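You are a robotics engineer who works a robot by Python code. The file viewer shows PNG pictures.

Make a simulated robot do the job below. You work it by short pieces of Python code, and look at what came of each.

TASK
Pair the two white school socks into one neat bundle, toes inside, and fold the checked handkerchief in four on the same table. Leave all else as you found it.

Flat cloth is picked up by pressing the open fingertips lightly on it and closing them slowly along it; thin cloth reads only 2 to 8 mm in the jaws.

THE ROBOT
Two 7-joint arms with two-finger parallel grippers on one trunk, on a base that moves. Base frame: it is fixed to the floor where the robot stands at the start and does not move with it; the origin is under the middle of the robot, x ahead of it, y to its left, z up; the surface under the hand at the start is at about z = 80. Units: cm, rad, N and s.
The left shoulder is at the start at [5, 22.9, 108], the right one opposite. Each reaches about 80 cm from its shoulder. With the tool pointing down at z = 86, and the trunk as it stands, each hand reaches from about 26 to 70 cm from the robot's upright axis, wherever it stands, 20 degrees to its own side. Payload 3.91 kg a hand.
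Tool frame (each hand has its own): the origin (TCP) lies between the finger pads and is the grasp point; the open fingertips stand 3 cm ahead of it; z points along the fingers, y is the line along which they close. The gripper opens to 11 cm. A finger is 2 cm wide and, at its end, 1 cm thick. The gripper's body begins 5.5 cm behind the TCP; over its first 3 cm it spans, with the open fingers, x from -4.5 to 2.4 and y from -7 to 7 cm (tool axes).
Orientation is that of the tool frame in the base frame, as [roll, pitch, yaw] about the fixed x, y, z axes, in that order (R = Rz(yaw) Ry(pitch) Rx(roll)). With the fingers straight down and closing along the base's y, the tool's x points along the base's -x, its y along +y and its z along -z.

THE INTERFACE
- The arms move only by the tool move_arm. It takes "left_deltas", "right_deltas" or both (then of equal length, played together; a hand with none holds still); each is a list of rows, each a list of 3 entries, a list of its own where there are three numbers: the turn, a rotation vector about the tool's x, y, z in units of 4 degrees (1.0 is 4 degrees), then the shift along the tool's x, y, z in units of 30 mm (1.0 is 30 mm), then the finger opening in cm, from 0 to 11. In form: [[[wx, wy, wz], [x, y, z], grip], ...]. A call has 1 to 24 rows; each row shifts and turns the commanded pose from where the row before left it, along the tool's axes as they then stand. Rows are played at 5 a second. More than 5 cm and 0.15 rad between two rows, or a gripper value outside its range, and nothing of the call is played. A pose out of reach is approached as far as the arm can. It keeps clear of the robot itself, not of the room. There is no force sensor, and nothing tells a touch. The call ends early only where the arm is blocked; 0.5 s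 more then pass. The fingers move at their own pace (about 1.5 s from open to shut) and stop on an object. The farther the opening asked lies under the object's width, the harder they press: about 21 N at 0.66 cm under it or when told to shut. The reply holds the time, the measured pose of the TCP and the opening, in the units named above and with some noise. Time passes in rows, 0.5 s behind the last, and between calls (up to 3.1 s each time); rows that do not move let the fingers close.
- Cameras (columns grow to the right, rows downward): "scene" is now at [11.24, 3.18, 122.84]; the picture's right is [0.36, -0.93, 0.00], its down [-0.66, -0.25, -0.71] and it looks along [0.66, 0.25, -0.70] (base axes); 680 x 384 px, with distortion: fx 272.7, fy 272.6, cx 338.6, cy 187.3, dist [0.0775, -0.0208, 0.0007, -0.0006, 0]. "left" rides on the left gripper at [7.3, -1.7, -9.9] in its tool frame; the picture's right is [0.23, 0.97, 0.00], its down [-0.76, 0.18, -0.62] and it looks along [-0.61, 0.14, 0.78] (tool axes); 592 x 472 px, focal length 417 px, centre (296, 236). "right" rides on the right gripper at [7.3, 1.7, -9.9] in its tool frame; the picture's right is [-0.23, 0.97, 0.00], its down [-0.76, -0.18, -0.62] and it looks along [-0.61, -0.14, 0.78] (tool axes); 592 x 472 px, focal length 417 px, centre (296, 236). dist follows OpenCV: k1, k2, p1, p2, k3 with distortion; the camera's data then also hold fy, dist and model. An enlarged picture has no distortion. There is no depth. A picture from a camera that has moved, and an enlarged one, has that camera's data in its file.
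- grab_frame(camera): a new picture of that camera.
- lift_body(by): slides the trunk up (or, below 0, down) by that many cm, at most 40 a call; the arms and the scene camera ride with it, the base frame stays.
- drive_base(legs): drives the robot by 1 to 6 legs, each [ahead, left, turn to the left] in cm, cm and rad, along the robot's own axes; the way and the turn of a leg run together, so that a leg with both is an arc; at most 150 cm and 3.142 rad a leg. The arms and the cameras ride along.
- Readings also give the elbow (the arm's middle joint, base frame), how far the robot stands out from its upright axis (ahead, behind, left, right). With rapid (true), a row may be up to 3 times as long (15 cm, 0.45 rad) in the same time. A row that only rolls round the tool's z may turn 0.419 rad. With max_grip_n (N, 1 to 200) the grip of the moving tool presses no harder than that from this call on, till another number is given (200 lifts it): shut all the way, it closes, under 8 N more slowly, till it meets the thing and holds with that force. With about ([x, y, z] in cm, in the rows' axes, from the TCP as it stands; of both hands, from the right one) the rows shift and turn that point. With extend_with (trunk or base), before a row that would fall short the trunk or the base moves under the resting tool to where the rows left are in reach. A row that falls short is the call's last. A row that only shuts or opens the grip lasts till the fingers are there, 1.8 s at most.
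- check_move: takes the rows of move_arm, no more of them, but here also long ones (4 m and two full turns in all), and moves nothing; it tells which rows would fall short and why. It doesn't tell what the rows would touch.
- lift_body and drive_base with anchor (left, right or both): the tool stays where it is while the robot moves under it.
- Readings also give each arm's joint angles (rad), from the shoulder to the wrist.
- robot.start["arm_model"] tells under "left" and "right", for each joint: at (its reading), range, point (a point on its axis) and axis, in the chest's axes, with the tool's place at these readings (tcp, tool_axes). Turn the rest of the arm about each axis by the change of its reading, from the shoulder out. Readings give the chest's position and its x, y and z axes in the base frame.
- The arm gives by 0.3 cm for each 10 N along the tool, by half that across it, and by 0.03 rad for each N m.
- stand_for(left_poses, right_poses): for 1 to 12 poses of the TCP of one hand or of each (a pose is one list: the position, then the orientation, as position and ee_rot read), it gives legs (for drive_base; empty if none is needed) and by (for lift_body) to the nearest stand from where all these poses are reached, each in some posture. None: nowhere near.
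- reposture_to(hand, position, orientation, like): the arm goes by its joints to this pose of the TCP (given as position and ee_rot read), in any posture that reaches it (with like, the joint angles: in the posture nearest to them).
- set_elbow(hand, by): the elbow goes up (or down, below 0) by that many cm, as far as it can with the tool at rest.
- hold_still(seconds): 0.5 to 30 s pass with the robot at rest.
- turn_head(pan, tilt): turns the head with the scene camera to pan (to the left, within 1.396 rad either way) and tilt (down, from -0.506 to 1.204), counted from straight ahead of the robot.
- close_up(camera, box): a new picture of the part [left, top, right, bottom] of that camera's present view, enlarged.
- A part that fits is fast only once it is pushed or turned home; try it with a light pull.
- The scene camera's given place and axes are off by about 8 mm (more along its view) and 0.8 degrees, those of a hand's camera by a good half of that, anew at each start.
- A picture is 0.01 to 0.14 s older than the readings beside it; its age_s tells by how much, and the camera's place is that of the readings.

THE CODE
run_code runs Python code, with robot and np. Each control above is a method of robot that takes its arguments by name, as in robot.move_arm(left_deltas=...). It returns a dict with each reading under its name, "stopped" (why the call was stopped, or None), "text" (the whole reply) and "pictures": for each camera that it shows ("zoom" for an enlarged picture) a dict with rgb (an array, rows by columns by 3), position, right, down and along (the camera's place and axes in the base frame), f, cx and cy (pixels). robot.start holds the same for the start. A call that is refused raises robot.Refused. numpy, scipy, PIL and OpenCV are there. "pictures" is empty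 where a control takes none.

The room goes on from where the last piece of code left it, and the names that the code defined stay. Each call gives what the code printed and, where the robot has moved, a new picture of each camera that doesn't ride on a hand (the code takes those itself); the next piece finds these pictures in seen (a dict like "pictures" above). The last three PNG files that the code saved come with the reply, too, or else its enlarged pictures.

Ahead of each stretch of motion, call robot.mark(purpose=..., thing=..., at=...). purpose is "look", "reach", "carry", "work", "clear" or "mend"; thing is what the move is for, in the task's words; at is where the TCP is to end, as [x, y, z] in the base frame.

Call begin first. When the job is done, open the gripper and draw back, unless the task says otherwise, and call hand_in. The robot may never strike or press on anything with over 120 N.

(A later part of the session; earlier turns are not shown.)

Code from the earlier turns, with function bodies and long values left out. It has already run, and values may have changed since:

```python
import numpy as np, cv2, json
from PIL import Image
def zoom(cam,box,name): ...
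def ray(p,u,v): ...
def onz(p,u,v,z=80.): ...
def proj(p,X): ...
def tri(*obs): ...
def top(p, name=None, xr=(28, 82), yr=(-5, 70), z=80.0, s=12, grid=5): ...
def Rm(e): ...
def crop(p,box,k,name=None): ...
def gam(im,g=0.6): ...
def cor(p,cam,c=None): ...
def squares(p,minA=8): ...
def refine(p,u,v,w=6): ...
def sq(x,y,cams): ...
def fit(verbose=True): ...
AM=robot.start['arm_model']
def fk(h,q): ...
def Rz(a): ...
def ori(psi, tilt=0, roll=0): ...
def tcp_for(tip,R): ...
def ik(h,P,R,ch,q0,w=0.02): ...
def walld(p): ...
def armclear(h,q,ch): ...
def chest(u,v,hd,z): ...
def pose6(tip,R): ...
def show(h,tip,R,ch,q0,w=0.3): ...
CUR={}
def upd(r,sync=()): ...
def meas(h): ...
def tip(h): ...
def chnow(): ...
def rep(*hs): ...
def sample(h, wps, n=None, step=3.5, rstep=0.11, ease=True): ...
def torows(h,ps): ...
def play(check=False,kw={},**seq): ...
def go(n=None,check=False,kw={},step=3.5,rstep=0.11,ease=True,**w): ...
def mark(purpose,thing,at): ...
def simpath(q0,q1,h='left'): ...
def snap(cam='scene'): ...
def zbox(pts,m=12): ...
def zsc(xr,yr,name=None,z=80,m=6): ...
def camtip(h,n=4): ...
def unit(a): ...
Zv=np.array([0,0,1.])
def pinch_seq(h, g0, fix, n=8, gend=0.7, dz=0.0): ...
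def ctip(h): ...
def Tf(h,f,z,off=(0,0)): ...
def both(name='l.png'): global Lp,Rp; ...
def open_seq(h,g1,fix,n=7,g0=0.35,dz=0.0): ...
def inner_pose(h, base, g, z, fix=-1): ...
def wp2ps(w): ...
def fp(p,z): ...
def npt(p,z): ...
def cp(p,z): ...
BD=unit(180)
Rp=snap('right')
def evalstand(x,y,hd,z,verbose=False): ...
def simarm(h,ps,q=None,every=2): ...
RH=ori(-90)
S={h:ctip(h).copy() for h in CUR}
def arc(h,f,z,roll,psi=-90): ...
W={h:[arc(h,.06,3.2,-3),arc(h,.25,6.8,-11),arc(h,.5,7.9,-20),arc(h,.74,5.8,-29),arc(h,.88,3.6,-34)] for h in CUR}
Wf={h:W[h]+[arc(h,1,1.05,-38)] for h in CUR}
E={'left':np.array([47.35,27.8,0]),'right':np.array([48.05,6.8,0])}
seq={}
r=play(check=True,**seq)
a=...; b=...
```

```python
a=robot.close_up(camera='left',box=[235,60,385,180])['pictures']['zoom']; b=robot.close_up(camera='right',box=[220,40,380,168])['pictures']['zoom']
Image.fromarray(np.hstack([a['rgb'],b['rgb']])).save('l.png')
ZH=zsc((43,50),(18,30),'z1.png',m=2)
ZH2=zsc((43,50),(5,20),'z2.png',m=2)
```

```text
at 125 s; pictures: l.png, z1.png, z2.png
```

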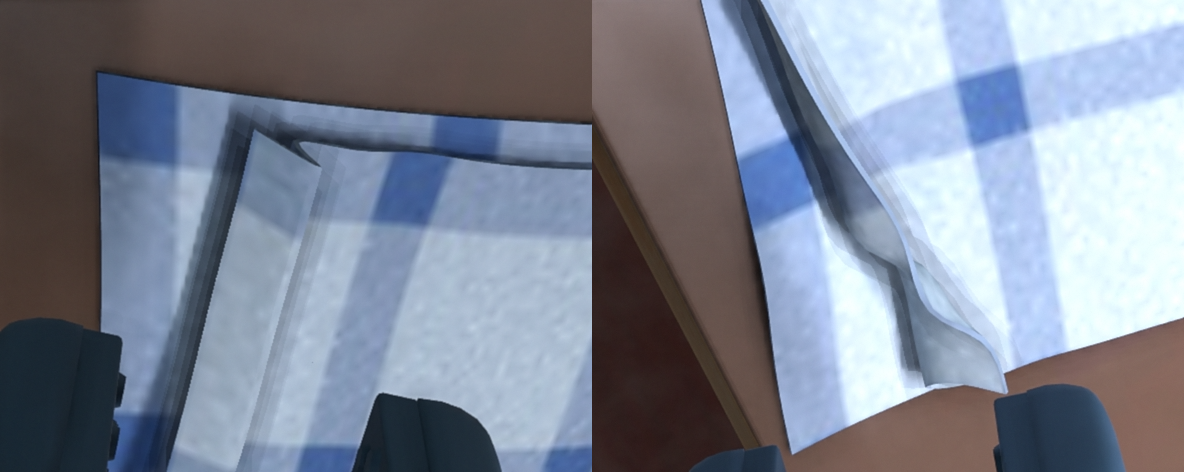

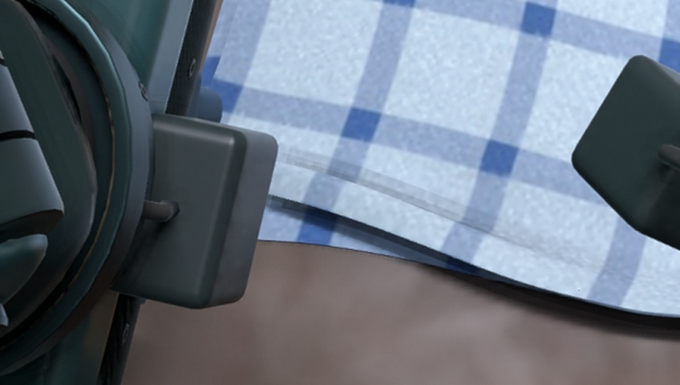

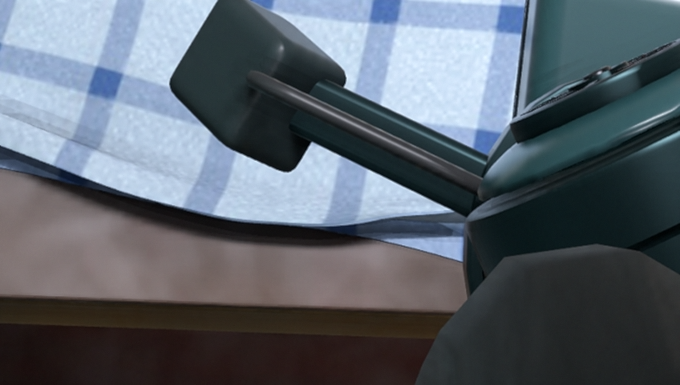

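```python
mark('mend','checked handkerchief',(47.5,6.8,83.2))
BS={'left':(np.array([48.0,27.9,0]),RH,1.0),'right':(np.array([49.2,6.9,0]),RH,0.4)}
zz={'left':80.1,'right':80.22}; g1={'left':3.1,'right':3.8}
seq={}
for h in BS:
    keep=CUR[h]; p,R,g=BS[h]
    s=sample(h,[(p+[-.8,0,83.8],ori(-90,0,-5),g),(p+81.4*Zv,R,g),(p+zz[h]*Zv,R,g)],n=8)
    s+=[wp2ps(inner_pose(h,BS[h],gg,zz[h],fix=+1)) for gg in np.linspace(g,g1[h],7)[1:]]
    CUR[h]=list(s[-1]); p1=ctip(h)
    s+=sample(h,[(p1+[0,0,1.5],R,g1[h]),(p1+[0,0,4.5],R,g1[h])],n=4)
    CUR[h]=keep; seq[h]=s
r=play(check=True,**seq)
if 'every row is in reach' in r['text']:
    play(**seq); rep(); both()
    ZH=zsc((42,62),(3,32),'z1.png',m=3)
    a=top(Lp,None,z=80.3,xr=(42,60),yr=(18,33),s=36,grid=1); b=top(Rp,None,z=80.3,xr=(42,60),yr=(2,17),s=36,grid=1)
    Image.fromarray(np.hstack([a,b])).save('t0.png')
```

```text
every row is in reach
left tip [46.89 27.73 84.67] cmd-meas [ 0.05  0.17 -0.07] rot 0.2 gap 3.05 q [ 0.2   0.43 -0.58  2.02  0.5  -1.91 -0.84] elbow [25. 46. 98.] wall 13.6
right tip [47.52  7.01 84.82] cmd-meas [-0.02 -0.1  -0.1 ] rot 0.2 gap 3.74 q [ 1.45  0.32 -2.09  1.84 -1.85  1.08  0.05] elbow [ 47. -19. 122.] wall 52.1
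t 129.5 stopped None chest [12.47, 11.53, 126.08]
at 129 s; pictures: scene, l.png, z1.png, t0.png
```

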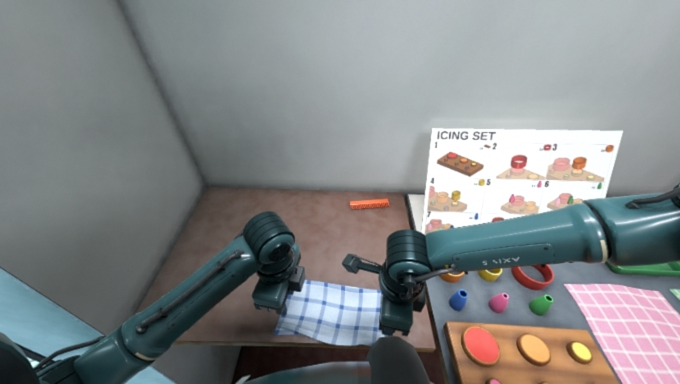

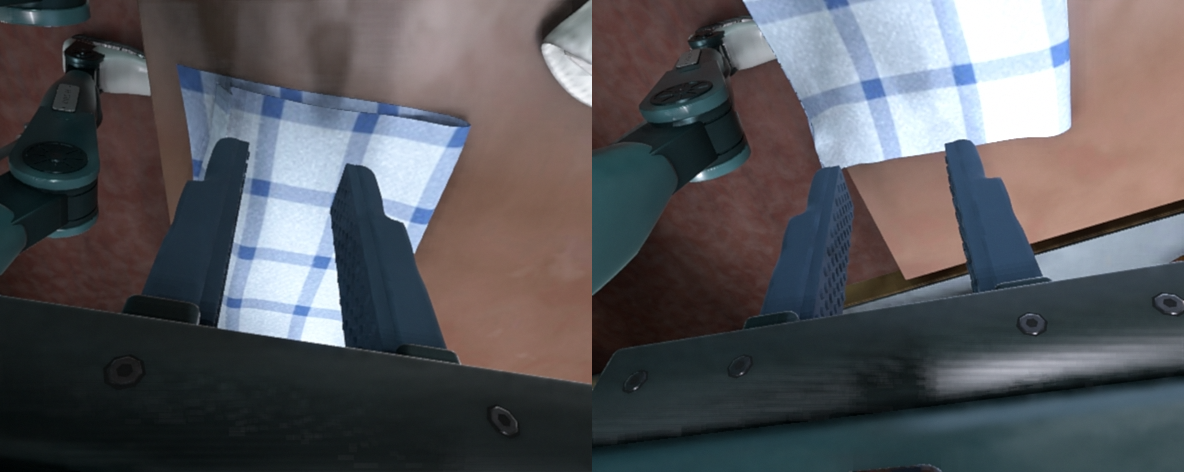

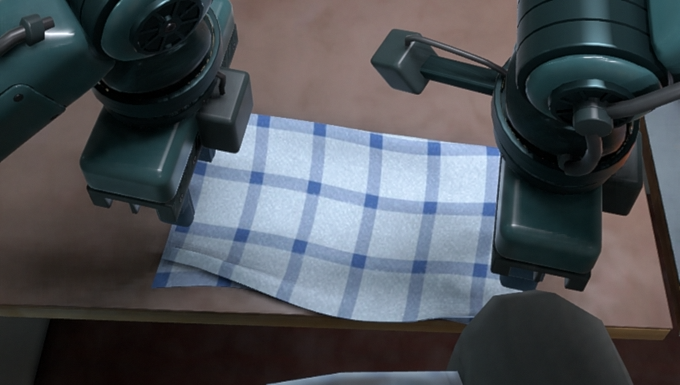

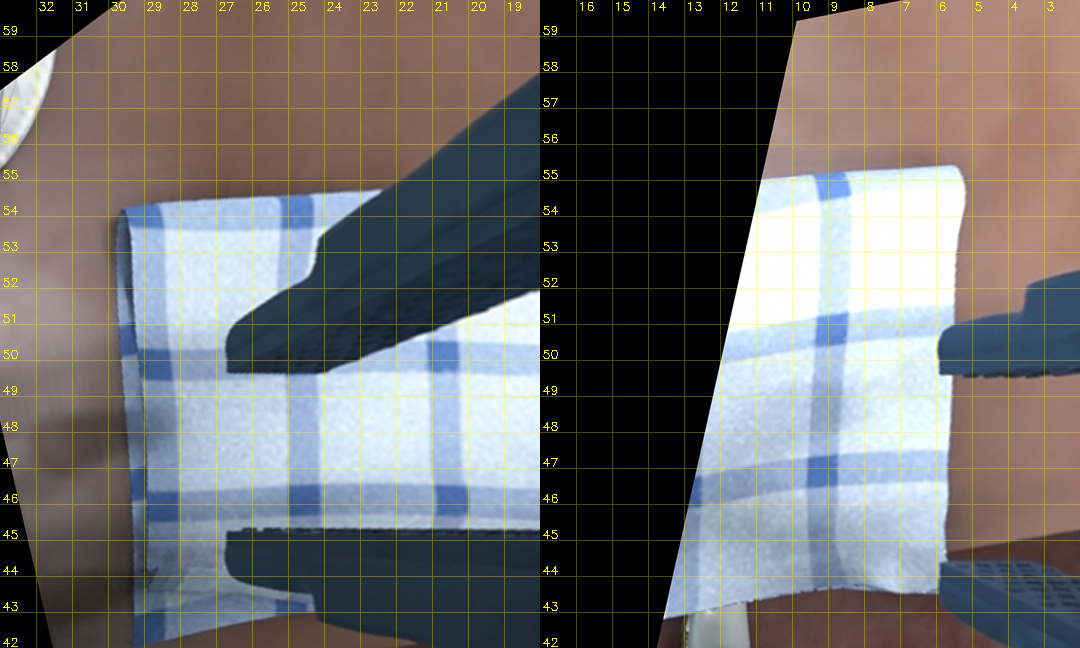

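```python
a=robot.close_up(camera='left',box=[165,50,295,154])['pictures']['zoom']
Image.fromarray(a['rgb']).save('l.png'); La=cor(a,'left')
ZH2=zsc((41,48),(20,30),'z2.png',m=2)
ZH=zsc((40,58),(3,32),None,m=3)
a=top(ZH,None,z=80.1,xr=(38,60),yr=(2,33),s=28,grid=1); b=top(La,None,z=80.3,xr=(41,48),yr=(24,31),s=88,grid=1)
Image.fromarray(np.hstack([a,b])).save('t0.png')
```

```text
at 129 s; pictures: l.png, z2.png, t0.png
```

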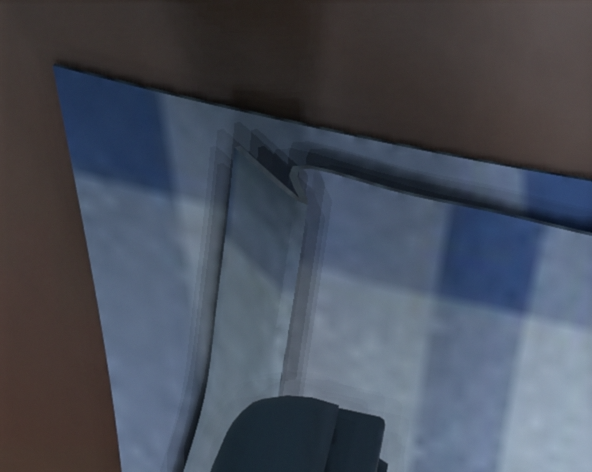

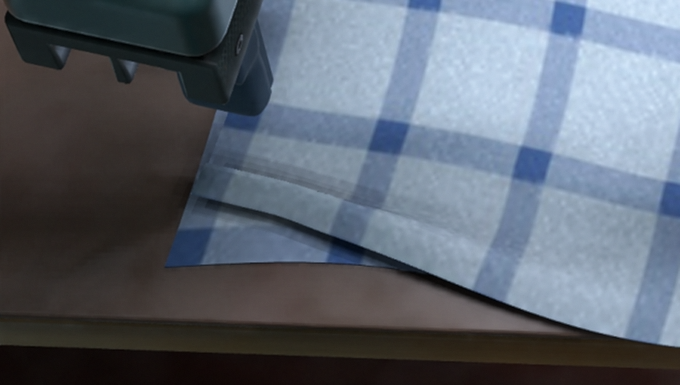

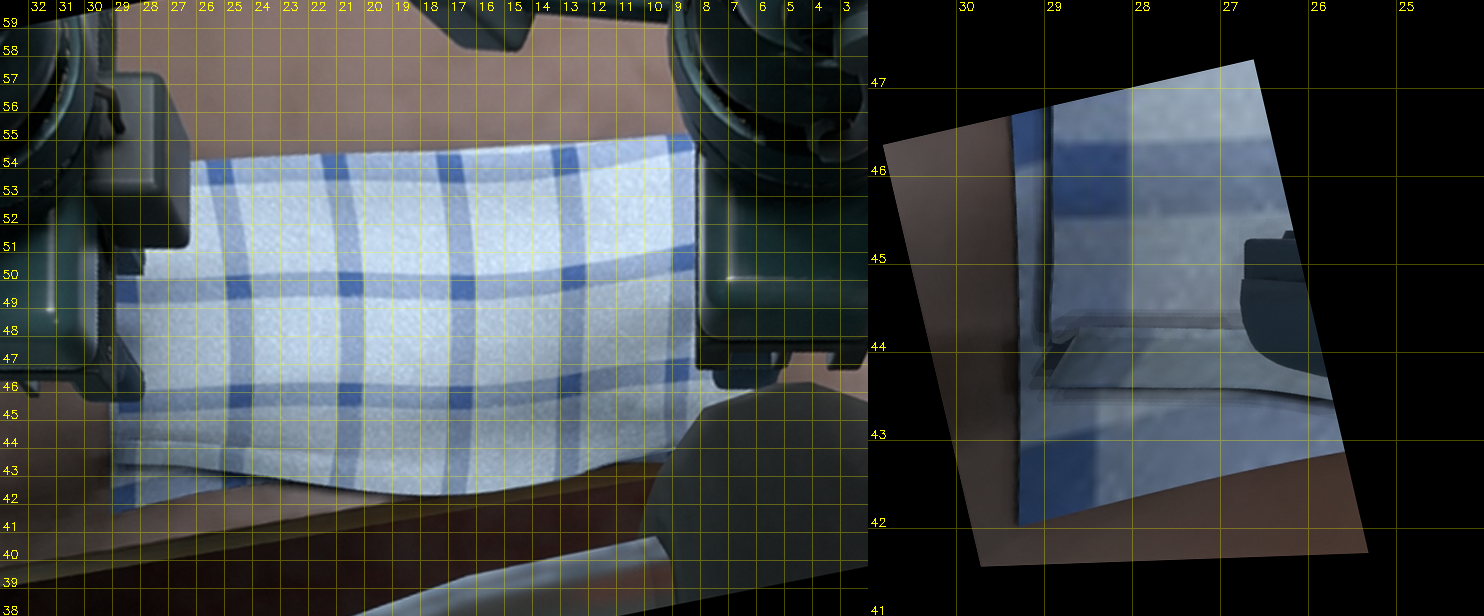

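```python
h='left'; Rk=ori(-90,0,5); B1=(np.array([44.85,27.9,0]),Rk,1.0); keep=CUR[h]
mark('mend','checked handkerchief',(44,27.9,83.1))
s=sample(h,[(B1[0]+[.3,0,82.6],Rk,1.0),(B1[0]+81.0*Zv,Rk,1.0),(B1[0]+80.02*Zv,Rk,1.0)],n=7)
s+=[wp2ps(inner_pose(h,B1,gg,80.02+0.03*(gg-1),fix=+1)) for gg in np.linspace(1,3.0,6)[1:]]
CUR[h]=list(s[-1]); p1=ctip(h)
s+=sample(h,[(p1+[0,0,1.5],Rk,3.0),(p1+[.5,0,4.5],ori(-80,2,2),3.0)],n=4)
CUR[h]=keep
r=play(check=True,left=s)
if 'every row is in reach' in r['text']:
    play(left=s); rep('left'); Lp=snap('left'); Image.fromarray(Lp['rgb']).save('l.png')
    ZH=zsc((40,58),(3,32),'z1.png',m=3)
    a=top(ZH,None,z=80.1,xr=(38,60),yr=(2,33),s=28,grid=1); b=top(Lp,None,z=80.3,xr=(38,60),yr=(18,33),s=28,grid=1)
    Image.fromarray(np.hstack([a,b])).save('t0.png')
```

```text
every row is in reach
left tip [44.29 27.77 84.65] cmd-meas [ 0.06  0.13 -0.07] rot 0.3 gap 3.01 q [ 0.18  0.53 -0.64  2.09  0.61 -1.86 -0.57] elbow [ 24.  49. 100.] wall 12.1
t 133.1 stopped None chest [12.47, 11.53, 126.12]
at 133 s; pictures: scene, l.png, z1.png, t0.png
```

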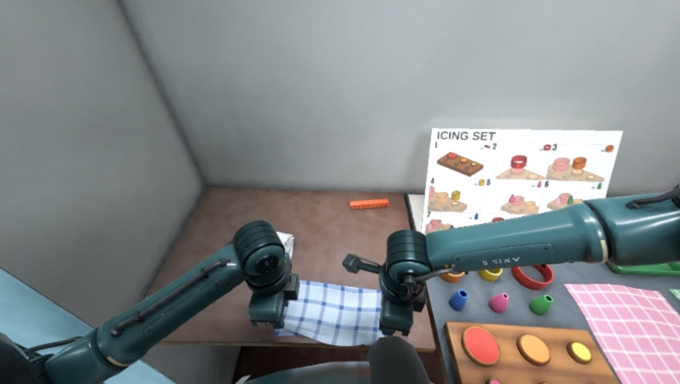

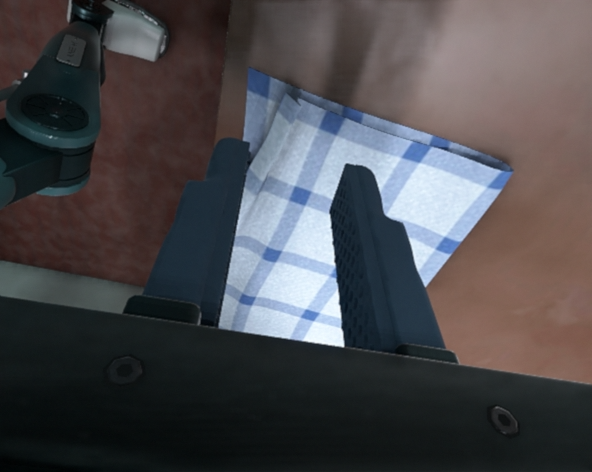

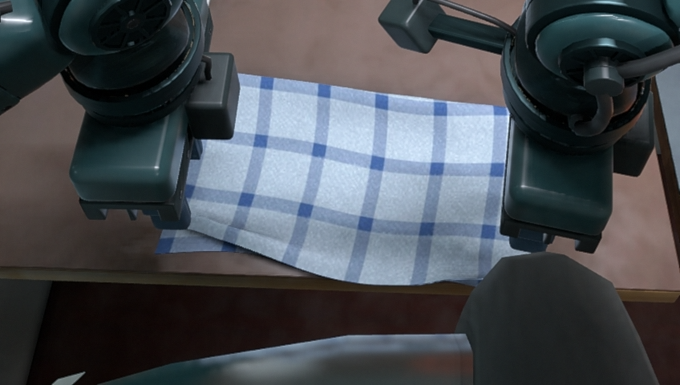

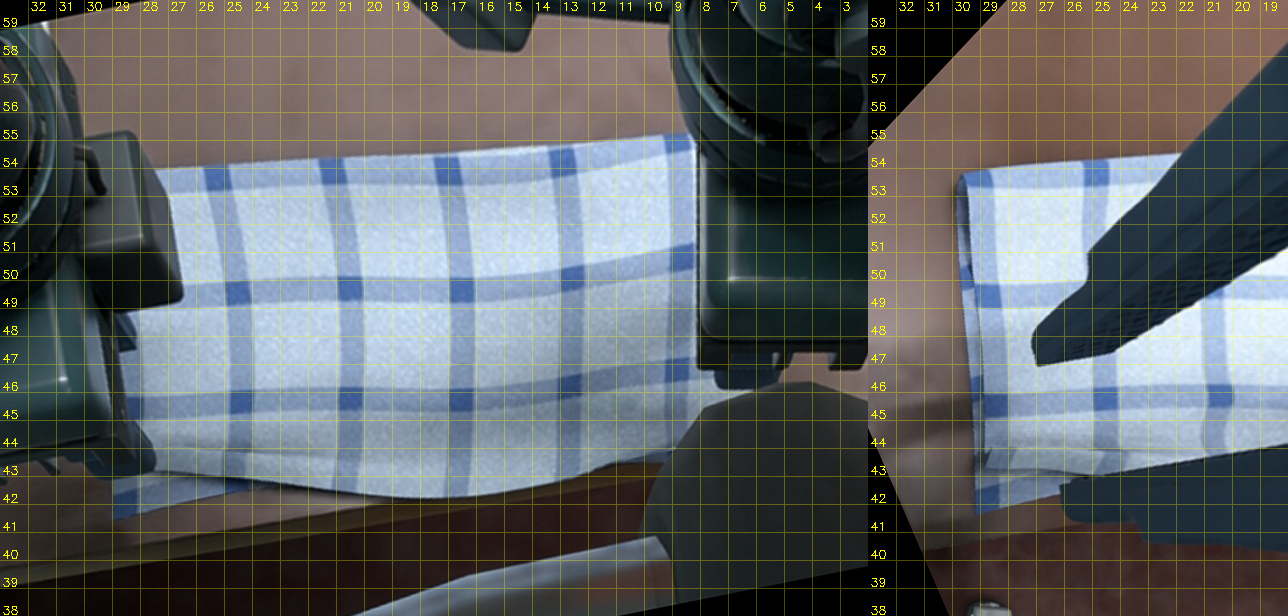

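```python
def kp2(lean,tl=12,ps=3.5):
    return {'left':[((44.6,28.0,80.3),ori(ps,tl)),((45.2,17.5,88),ori(ps,tl,-lean/2)),((45.8,8.4,81.3),ori(ps,tl,-lean))],
     'right':[((52.2,28.4,80.3),ori(ps-180,tl)),((52.8,18,88),ori(ps-180,tl,lean/2)),((53.4,8.4,81.3),ori(ps-180,tl,lean))]}
def evalstand2(x,y,hd,z,KP,verbose=False):
    ch=(np.array([x,y,z],float),Rz(hd)); out=[]
    for h in KP:
        q=np.array([.2,.4,-.6,2.0,.5,-1.8,.6]) if h=='left' else np.array([1.3,.0,-1.8,1.0,-1.7,1.2,1.1]); rg=np.array(AM[h]['range'])
        for tp,R in KP[h]:
            q,e=ik(h,tcp_for(tp,R),R,ch,q,0.5); q,e=ik(h,tcp_for(tp,R),R,ch,q,0.02)
            c,el=armclear(h,q,ch); m=np.minimum(q-rg[:,0],rg[:,1]-q).min(); W=fk(h,q)[2]
            out.append((e,c,m,np.hypot(*W[5][:2])))
            if verbose: print(h,tp,'e %.2f wall %.1f margin %.2f wristR %.0f'%out[-1],q.round(2),el.round())
    o=np.array(out); return o[:,0].max(),o[:,1].min(),o[:,2].min(),o[:,3].min()
for s_ in [(12.5,11.5,0,126),(15,11.5,0,126),(17,11.5,0,126),(14,11.5,6,126),(15,9,8,126),(13,8,12,126),(17,13,-3,128)]:
    print(s_,np.round(evalstand2(*s_,kp2(30)),2))
evalstand2(16,11.5,0,126,kp2(30),True)
```

```text
(12.5, 11.5, 0, 126) [ 2.26 16.77  0.05 28.64]
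(15, 11.5, 0, 126) [ 1.33 16.41  0.05 26.14]
(17, 11.5, 0, 126) [ 0.67 15.74  0.05 24.14]
(14, 11.5, 6, 126) [ 0.   16.65  0.05 27.14]
(15, 9, 8, 126) [ 0.   16.57  0.05 26.27]
(13, 8, 12, 126) [ 0.   16.61  0.05 28.37]
(17, 13, -3, 128) [ 1.28 14.61  0.05 24.19]
left (44.6, 28.0, 80.3) e 0.00 wall 16.1 margin 0.32 wristR 29 [-0.14  0.52 -0.64  2.19  0.16 -1.61  0.85] [19. 49. 99.]
left (45.2, 17.5, 88) e 0.00 wall 17.7 margin 0.05 wristR 25 [ 0.92  0.29 -1.62  2.05  0.76 -1.96  1.81] [ 45.  41. 108.]
left (45.8, 8.4, 81.3) e 0.00 wall 25.5 margin 0.05 wristR 30 [ 0.86 -0.19 -1.75  1.34  0.78 -1.96  1.76] [ 43.  27. 106.]
right (52.2, 28.4, 80.3) e 0.99 wall 33.0 margin 0.05 wristR 43 [ 0.97 -0.35 -1.57  0.79 -1.93  1.41  1.11] [ 45.   1. 110.]
right (52.8, 18, 88) e 0.00 wall 48.1 margin 0.60 wristR 42 [ 0.99  0.2  -1.4   1.52 -1.85  1.41  1.21] [ 47. -16. 109.]
right (53.4, 8.4, 81.3) e 0.00 wall 62.9 margin 0.88 wristR 44 [ 0.76  0.54 -1.29  1.56 -1.73  1.12  0.81] [ 40. -26. 106.]
at 133 s; pictures: none, as the robot has not moved
```

```python
def simpath2(stand,tlL=20,tlR=8,lean=32,hgt=6.8):
    x,y,hd,z=stand; ch=(np.array([x,y,z],float),Rz(hd))
    for h in ('left','right'):
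        q=np.array([0.1,.4,-.6,2.1,.4,-1.8,.6]) if h=='left' else np.array([1.4,.3,-2.0,1.8,-1.85,1.1,1.2]); rg=np.array(AM[h]['range'])
        p0=np.array([44.6,28,0]) if h=='left' else np.array([52.2,28.4,0]); p1=p0+[1.2,-19.8,0]
        for f,zz,l in [(0,0.2,0),(.06,3,.1),(.25,hgt-1,.3),(.5,hgt,.5),(.75,hgt-1.8,.75),(.9,2.8,.9),(1,1.1,1),(1.15,2,.85)]:
            R=ori(3.5,tlL,-lean*l) if h=='left' else ori(-176.5,tlR,lean*l); tp=p0+(p1-p0)*f+(80.1+zz)*Zv
            q,e=ik(h,tcp_for(tp,R),R,ch,q,0.4); q,e=ik(h,tcp_for(tp,R),R,ch,q,0.02); c,el=armclear(h,q,ch); W=fk(h,q)[2]
            print(h,f,'e %.2f wall %.1f wristR %.0f'%(e,c,np.hypot(*W[5][:2])),q.round(2),el.round())
simpath2((13,10,8,127.5))
```

```text
left 0 e 0.00 wall 21.5 wristR 30 [-0.06  0.44 -0.69  2.05  0.07 -1.44  0.72] [13. 45. 99.]
left 0.06 e 0.00 wall 22.2 wristR 29 [-0.02  0.38 -0.73  2.1   0.   -1.6   0.73] [14. 44. 98.]
left 0.25 e 0.00 wall 23.8 wristR 26 [ 0.07  0.22 -0.86  2.08 -0.17 -1.83  0.77] [17. 39. 97.]
left 0.5 e 0.00 wall 27.4 wristR 25 [ 0.13  0.02 -0.97  1.92 -0.35 -1.96  0.79] [20. 33. 97.]
left 0.75 e 0.00 wall 30.0 wristR 27 [ 0.13 -0.19 -1.01  1.62 -0.55 -1.96  0.84] [21. 27. 98.]
left 0.9 e 0.00 wall 30.0 wristR 29 [ 0.16 -0.31 -1.04  1.36 -0.59 -1.92  0.94] [22. 23. 99.]
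left 1 e 0.00 wall 30.0 wristR 30 [ 0.3  -0.35 -1.19  1.15 -0.4  -1.94  1.12] [ 25.  22. 100.]
left 1.15 e 0.00 wall 30.0 wristR 31 [ 0.44 -0.35 -1.36  1.15 -0.11 -1.94  1.27] [ 29.  23. 102.]
right 0 e 0.00 wall 31.9 wristR 46 [ 1.11 -0.32 -1.85  0.69 -1.63  1.22  1.14] [ 45.   3. 114.]
right 0.06 e 0.00 wall 34.3 wristR 45 [ 1.19 -0.18 -1.82  0.95 -1.63  1.2   1.24] [ 48.  -1. 116.]
right 0.25 e 0.00 wall 40.5 wristR 44 [ 1.24  0.06 -1.78  1.29 -1.65  1.13  1.32] [ 50.  -8. 117.]
right 0.5 e 0.00 wall 47.8 wristR 43 [ 1.24  0.3  -1.76  1.52 -1.67  1.03  1.3 ] [ 50. -15. 117.]
right 0.75 e 0.00 wall 55.6 wristR 44 [ 1.15  0.52 -1.74  1.61 -1.65  0.88  1.15] [ 48. -22. 116.]
right 0.9 e 0.00 wall 60.2 wristR 45 [ 1.07  0.62 -1.72  1.6  -1.59  0.78  0.97] [ 46. -25. 115.]
right 1 e 0.00 wall 63.2 wristR 46 [ 1.    0.68 -1.69  1.57 -1.52  0.73  0.81] [ 45. -27. 114.]
right 1.15 e 0.00 wall 64.6 wristR 46 [ 1.06  0.73 -1.72  1.62 -1.56  0.8   0.87] [ 45. -28. 115.]
at 133 s; pictures: none, as the robot has not moved
```

```python
mark('reach','checked handkerchief',(52.2,28.4,83.3))
r=upd(robot.drive_base(legs=[[0.5,-1.55,0.14]]),sync=('left','right')); print(r['robot x, y, heading']); rep(); both()
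a=top(Lp,None,z=80.2,xr=(39,58),yr=(18,33),s=36,grid=1); b=top(Rp,None,z=80.2,xr=(39,58),yr=(2,17),s=36,grid=1)
Image.fromarray(np.hstack([a,b])).save('t0.png')
```

```text
[13.14, 9.95, 0.138]
left tip [42.38 30.51 84.53] cmd-meas [0. 0. 0.] rot 0.0 gap 3.01 q [ 0.18  0.53 -0.64  2.09  0.61 -1.86 -0.57] elbow [ 19.  49. 100.] wall 14.8
right tip [48.58 10.52 84.75] cmd-meas [0. 0. 0.] rot 0.0 gap 3.74 q [ 1.45  0.31 -2.09  1.84 -1.85  1.08  0.05] elbow [ 52. -16. 122.] wall 48.7
t 134.2 stopped None chest [13.12, 10.15, 126.1]
at 134 s; pictures: scene, l.png, t0.png
```

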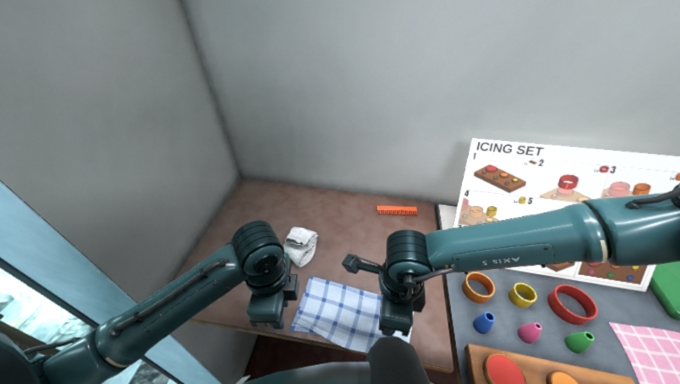

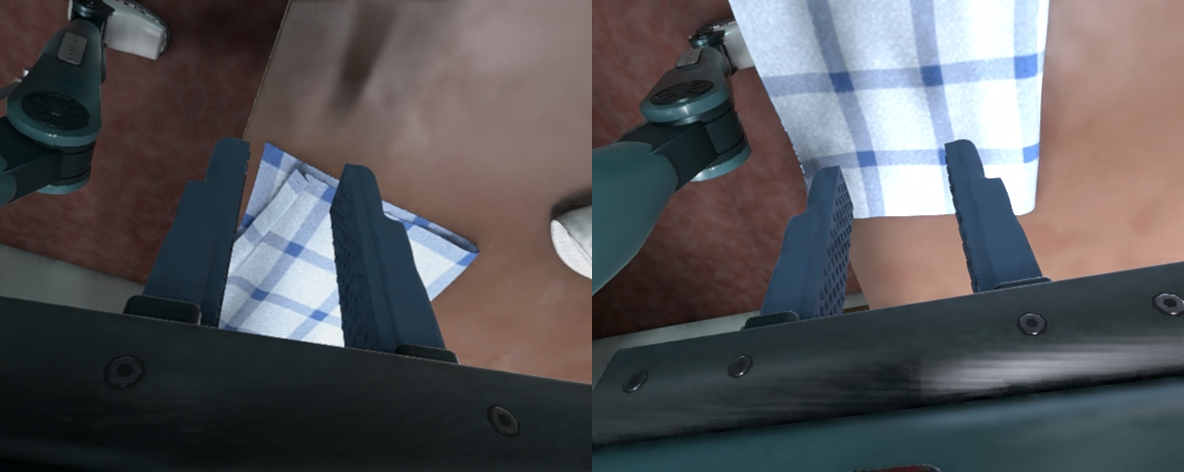

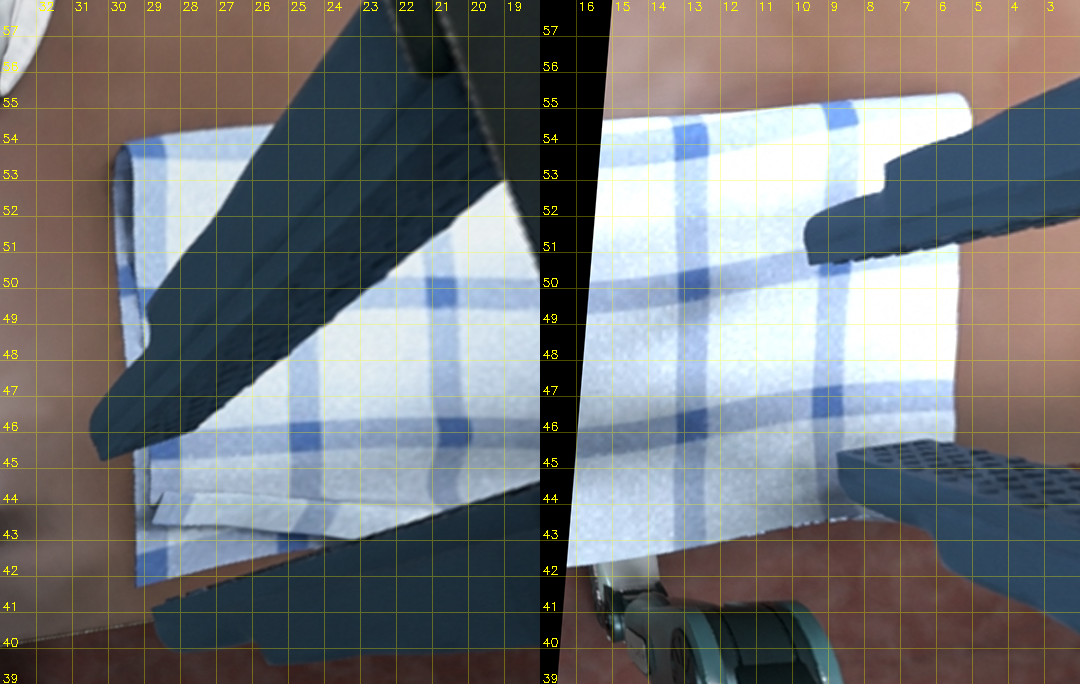

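```python
RL2=ori(3.5,18,2.5); RR2=ori(-176.5,12,-2.5)
pL=np.array([45.5,28.0,0]); pR=np.array([52.4,28.53,0])
nn=20
sl=sample('left',[((43.5,29.5,85),ori(-30,10,2),3.05),(pL+83.5*Zv,RL2,3.05)],n=14)
keep=CUR['left']; CUR['left']=list(sl[-1]); sl+=sample('left',[(pL+81.6*Zv,RL2,3.05)],n=nn-14); CUR['left']=keep
sr=sample('right',[((52.5,14,85.5),ori(-140,5,-1),3.05),((52.8,22,85),ori(-172,11,-2),3.05),(pR+[0,-.5,83.2],RR2,3.05),(pR+81.6*Zv,RR2,3.05)],n=nn)
r=play(check=True,left=sl,right=sr)
if 'every row is in reach' in r['text']:
    play(left=sl,right=sr); rep(); both()
    a=top(Lp,None,z=80.2,xr=(40,57),yr=(22,34),s=40,grid=1); b=top(Rp,None,z=80.2,xr=(40,57),yr=(22,34),s=40,grid=1)
    Image.fromarray(np.hstack([a,b])).save('t0.png')
```

```text
every row is in reach
left tip [45.51 28.05 81.59] cmd-meas [-0.   -0.06  0.01] rot 0.3 gap 3.01 q [-0.16  0.22 -0.43  2.1   0.04 -1.56  0.4 ] elbow [11. 39. 96.] wall 24.8
right tip [52.33 28.25 81.55] cmd-meas [0.06 0.28 0.05] rot 0.2 gap 3.07 q [ 1.17 -0.37 -1.86  0.61 -1.51  1.32  1.08] elbow [ 45.   5. 114.] wall 31.1
t 138.6 stopped None chest [13.14, 10.13, 126.11]
at 139 s; pictures: scene, l.png, t0.png
```

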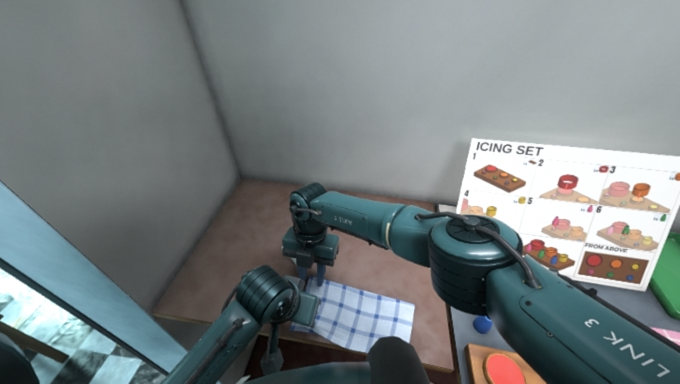

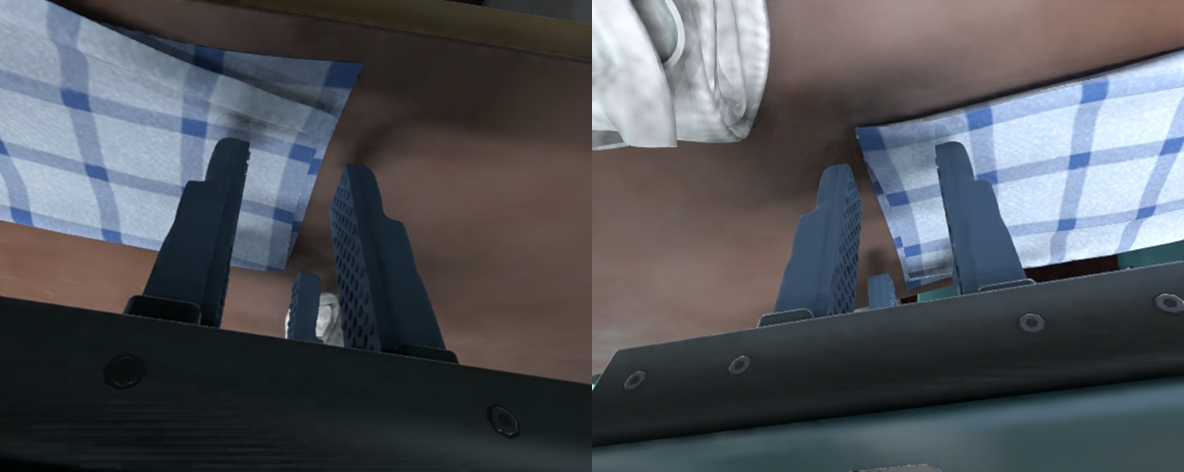

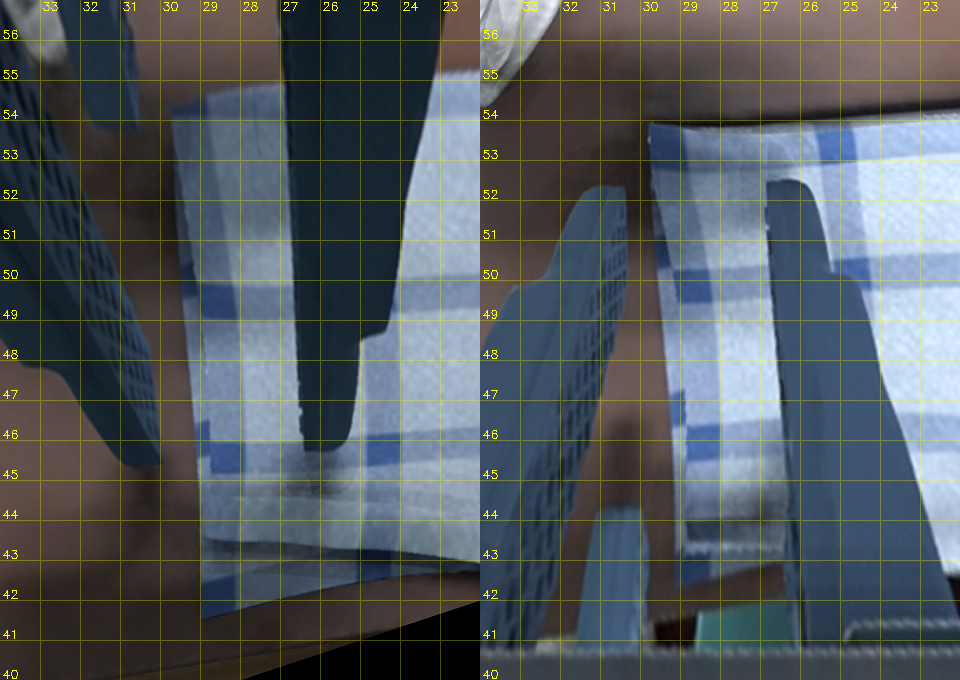

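```python
pR=pR+[-.2,0.05,0]
w=dict(left=[(pL+80.33*Zv,RL2,3.05)],right=[(pR+80.25*Zv,RR2,3.05)])
r=go(check=True,n=4,**w)
if 'every row is in reach' in r['text']:
    go(n=4,**w); rep()
    def pinch2(h,g0,fix,gf=0.1,gend=0.35,n=7):
        P,R,_=CUR[h]; out=[]
        for g in np.linspace(g0,gf,n+1)[1:]:
            d=fix*R[:,1]*(g0-max(g,gend))/2; d[2]=-0.03*(g0-g); out.append((P+d,R,g))
        return out+[out[-1]]
    play(left=pinch2('left',3.05,-1),right=pinch2('right',3.05,+1)); rep(); both()
```

```text
every row is in reach
left tip [45.53 27.97 80.41] cmd-meas [-0.01  0.02 -0.07] rot 0.4 gap 3.01 q [-0.17  0.22 -0.44  2.07  0.04 -1.51  0.4 ] elbow [11. 39. 96.] wall 24.9
right tip [52.2  28.51 80.35] cmd-meas [-0.01  0.07 -0.1 ] rot 0.1 gap 3.07 q [ 1.13 -0.4  -1.87  0.54 -1.52  1.31  1.04] elbow [ 44.   5. 114.] wall 31.0
t 139.7 stopped None chest [13.11, 10.12, 126.12]
left tip [45.5  26.74 80.35] cmd-meas [ 0.08 -0.07 -0.1 ] rot 0.5 gap 0.49 q [-0.16  0.19 -0.47  2.06 -0.   -1.52  0.42] elbow [11. 38. 96.] wall 25.9
right tip [52.06 27.24 80.31] cmd-meas [ 0.23 -0.02 -0.15] rot 0.3 gap 0.78 q [ 1.15 -0.33 -1.87  0.66 -1.52  1.3   1.09] elbow [ 45.   4. 114.] wall 32.1
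t 146.6 stopped None chest [13.1, 10.13, 126.11]
at 147 s; pictures: scene, l.png
```

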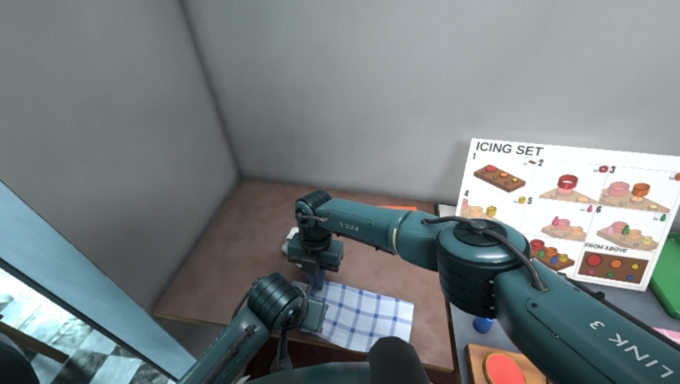

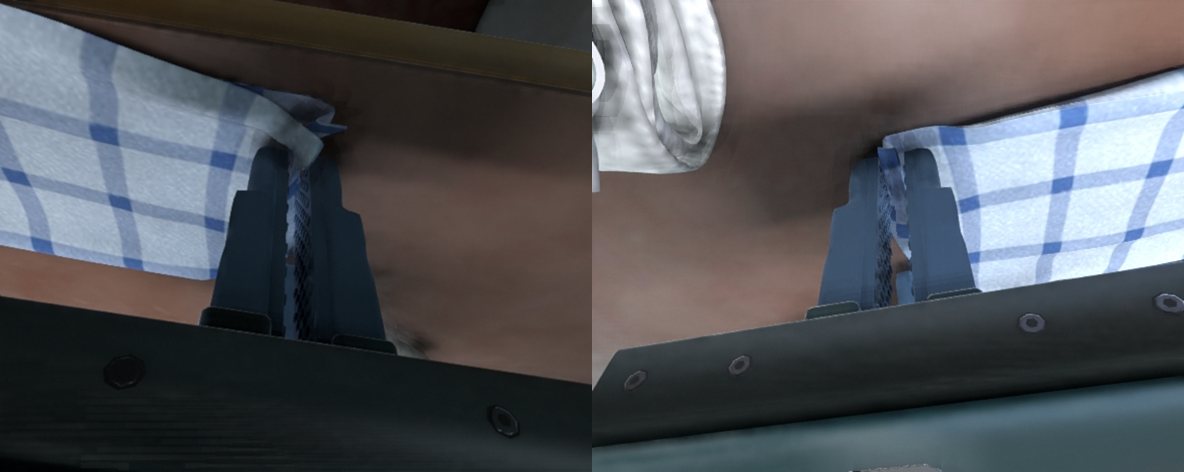

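```python
S={h:ctip(h).copy() for h in CUR}
E={'left':np.array([47.1,8.4,0]),'right':np.array([53.7,8.1,0])}
LEAN=33
def arc2(h,f,z,l):
    p=S[h]+(E[h]-S[h])*f; p[2]=80.1+z
    return (p,ori(3.5,18+3*l,2.5-(LEAN+2.5)*l) if h=='left' else ori(-176.5,12-3*l,-2.5+(LEAN+2.5)*l),0.1)
W1={h:[arc2(h,.03,2.2,.05),arc2(h,.10,4.0,.14)] for h in CUR}
W2={h:[arc2(h,.27,6.3,.3),arc2(h,.5,7.2,.5),arc2(h,.75,5.3,.75),arc2(h,.89,3.3,.9)] for h in CUR}
r=go(check=True,n=22,**{h:W1[h]+W2[h]+[arc2(h,1,1.3,1),arc2(h,1.15,2.2,.85)] for h in CUR})
mark('work','checked handkerchief',(53.7,6.7,83.8))
go(n=5,**W1); rep(); both()
ZH=zsc((40,58),(3,32),'z1.png',m=3)
```

```text
every row is in reach
left tip [45.69 25.   83.91] cmd-meas [ 0.03 -0.17  0.19] rot 0.2 gap 0.4 q [-0.1   0.12 -0.56  2.12 -0.15 -1.7   0.47] elbow [13. 35. 95.] wall 27.9
right tip [52.24 25.19 84.07] cmd-meas [0.18 0.12 0.04] rot 0.4 gap 0.79 q [ 1.25 -0.11 -1.83  1.04 -1.52  1.25  1.24] elbow [ 49.  -2. 116.] wall 36.0
t 148.8 stopped None chest [13.14, 10.13, 126.11]
at 149 s; pictures: scene, l.png, z1.png
```

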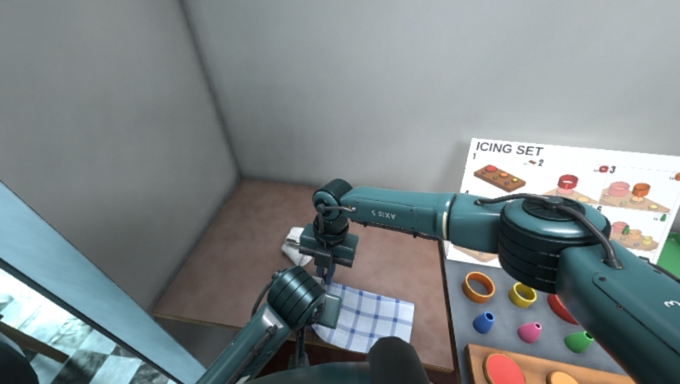

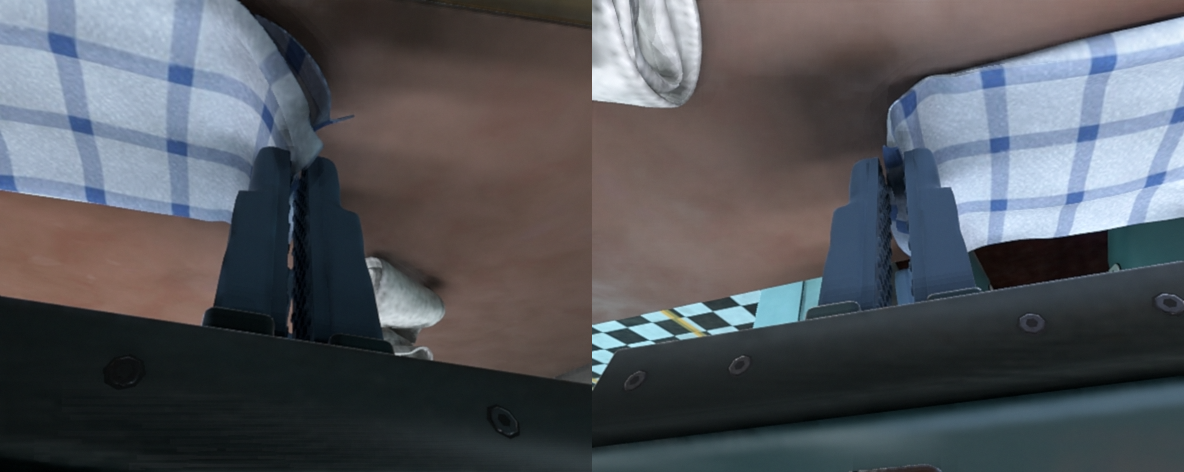

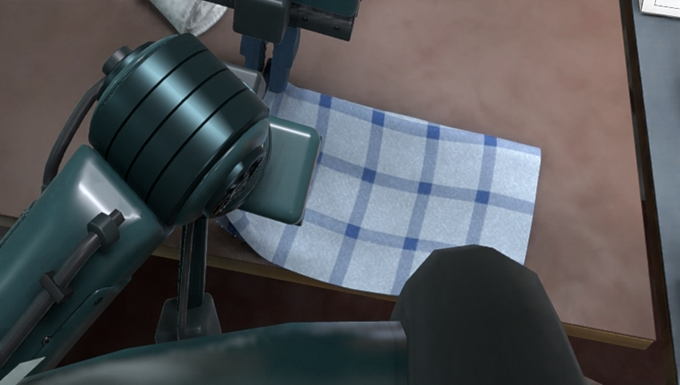

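```python
go(n=14,**W2); rep(); both()
ZH=zsc((40,58),(3,22),'z1.png',m=3)
a=top(Lp,None,z=80.2,xr=(40,58),yr=(2,22),s=32,grid=1); b=top(Rp,None,z=80.2,xr=(40,58),yr=(2,22),s=32,grid=1)
Image.fromarray(np.hstack([a,b])).save('t0.png')
```

```text
left tip [46.86 10.5  83.33] cmd-meas [ 0.07 -0.1   0.06] rot 0.3 gap 0.37 q [ 1.12 -0.26 -2.    1.39  0.94 -1.8   1.86] elbow [ 42.  27. 112.] wall 27.3
right tip [53.41 10.16 83.36] cmd-meas [0.13 0.05 0.04] rot 0.3 gap 0.78 q [ 1.12  0.66 -1.73  1.64 -1.52  0.8   0.96] elbow [ 47. -26. 115.] wall 61.0
t 154.9 stopped None chest [13.12, 10.02, 125.96]
at 155 s; pictures: scene, l.png, z1.png, t0.png
```

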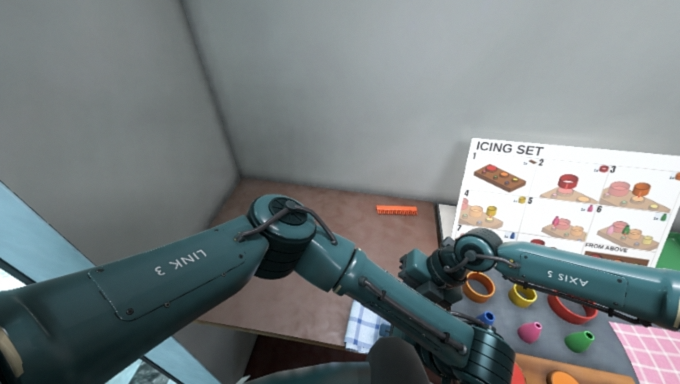

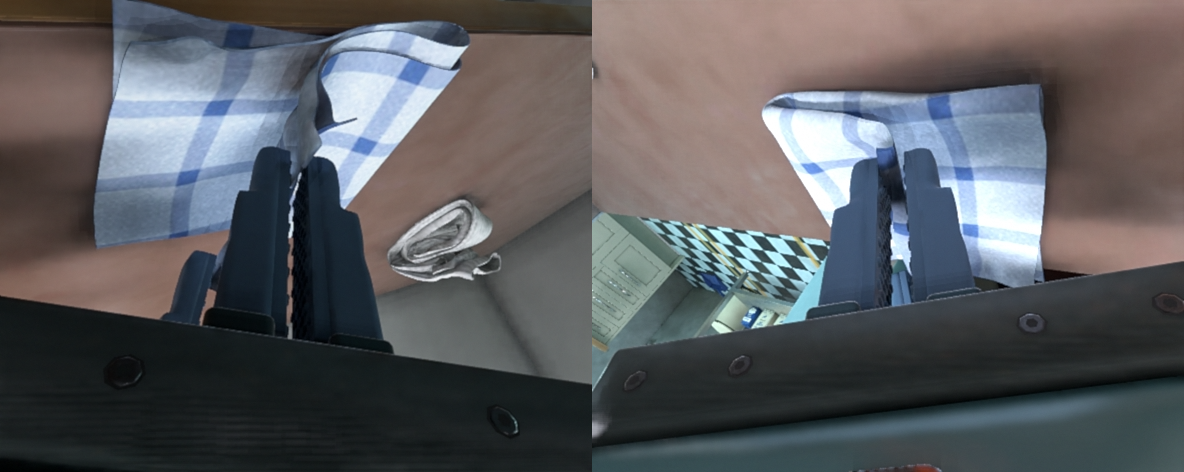

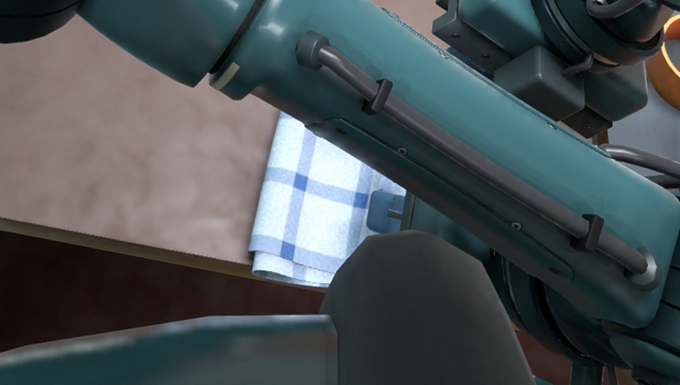

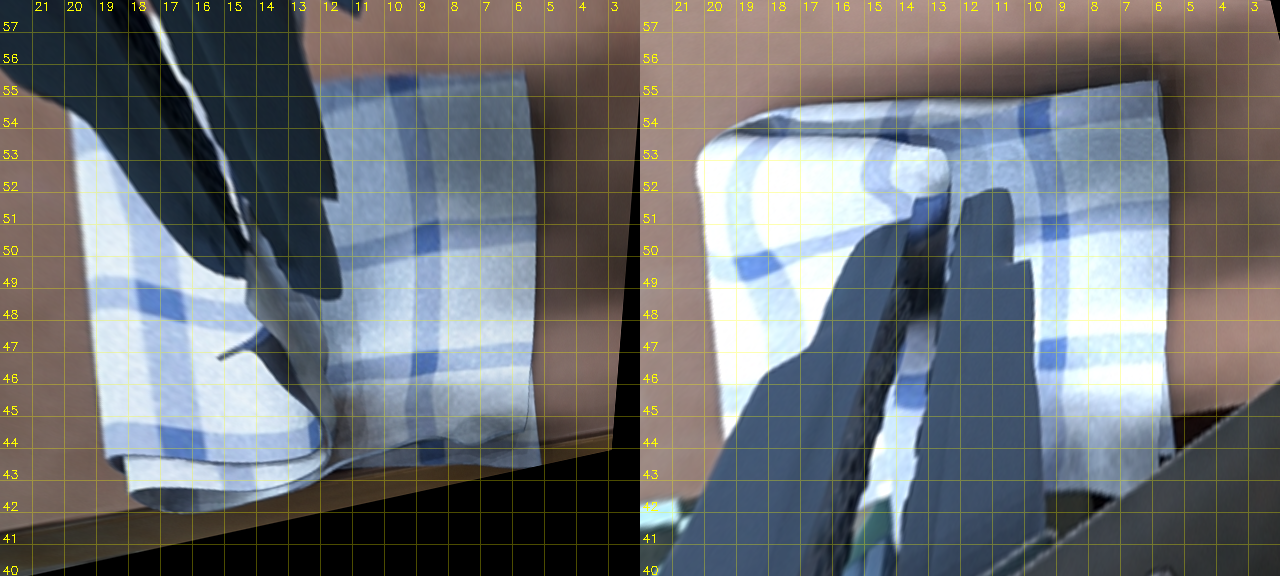

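```python
E={'left':np.array([47.15,8.35,0]),'right':np.array([53.75,8.2,0])}; FD2=unit(-86.5)
seq={}
for h,fx,g0 in (('left',-1,.37),('right',+1,.78)):
    keep=CUR[h]
    s=sample(h,[arc2(h,.955,2.2,.96),arc2(h,1,1.4,1)],n=4); CUR[h]=list(s[-1])
    s+=open_seq(h,2.4,fx,n=3,g0=g0); CUR[h]=list(s[-1]); p1=ctip(h)
    Rf=lambda l: arc2(h,1,1,l)[1]
    s+=sample(h,[(p1+1.2*FD2+0.2*Zv,Rf(.97),2.4),(p1+2.6*FD2+1.0*Zv,Rf(.8),2.4),(p1+3.0*FD2+3.2*Zv,Rf(.45),2.4)],n=8)
    CUR[h]=keep; seq[h]=s
r=play(check=True,**seq)
if 'every row is in reach' in r['text']:
    play(**{h:s[:4] for h,s in seq.items()})
    mark('clear','checked handkerchief',seq['right'][-1][0])
    play(**{h:s[4:] for h,s in seq.items()}); rep(); both()
    a=top(Lp,None,z=80.4,xr=(40,58),yr=(2,22),s=32,grid=1); b=top(Rp,None,z=80.4,xr=(40,58),yr=(2,22),s=32,grid=1)
    Image.fromarray(np.hstack([a,b])).save('t0.png')
```

```text
every row is in reach
left tip [47.1   6.27 85.3 ] cmd-meas [ 0.   -0.06 -0.07] rot 0.4 gap 2.43 q [ 1.13 -0.18 -1.88  1.56  0.85 -1.67  1.83] elbow [ 43.  30. 113.] wall 26.1
right tip [53.8   5.83 85.07] cmd-meas [0.15 0.04 0.06] rot 0.4 gap 2.35 q [ 1.28  0.63 -1.82  1.67 -1.58  1.04  1.11] elbow [ 48. -25. 118.] wall 59.7
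t 158.9 stopped None chest [13.02, 10.0, 126.07]
at 159 s; pictures: scene, l.png, t0.png
```

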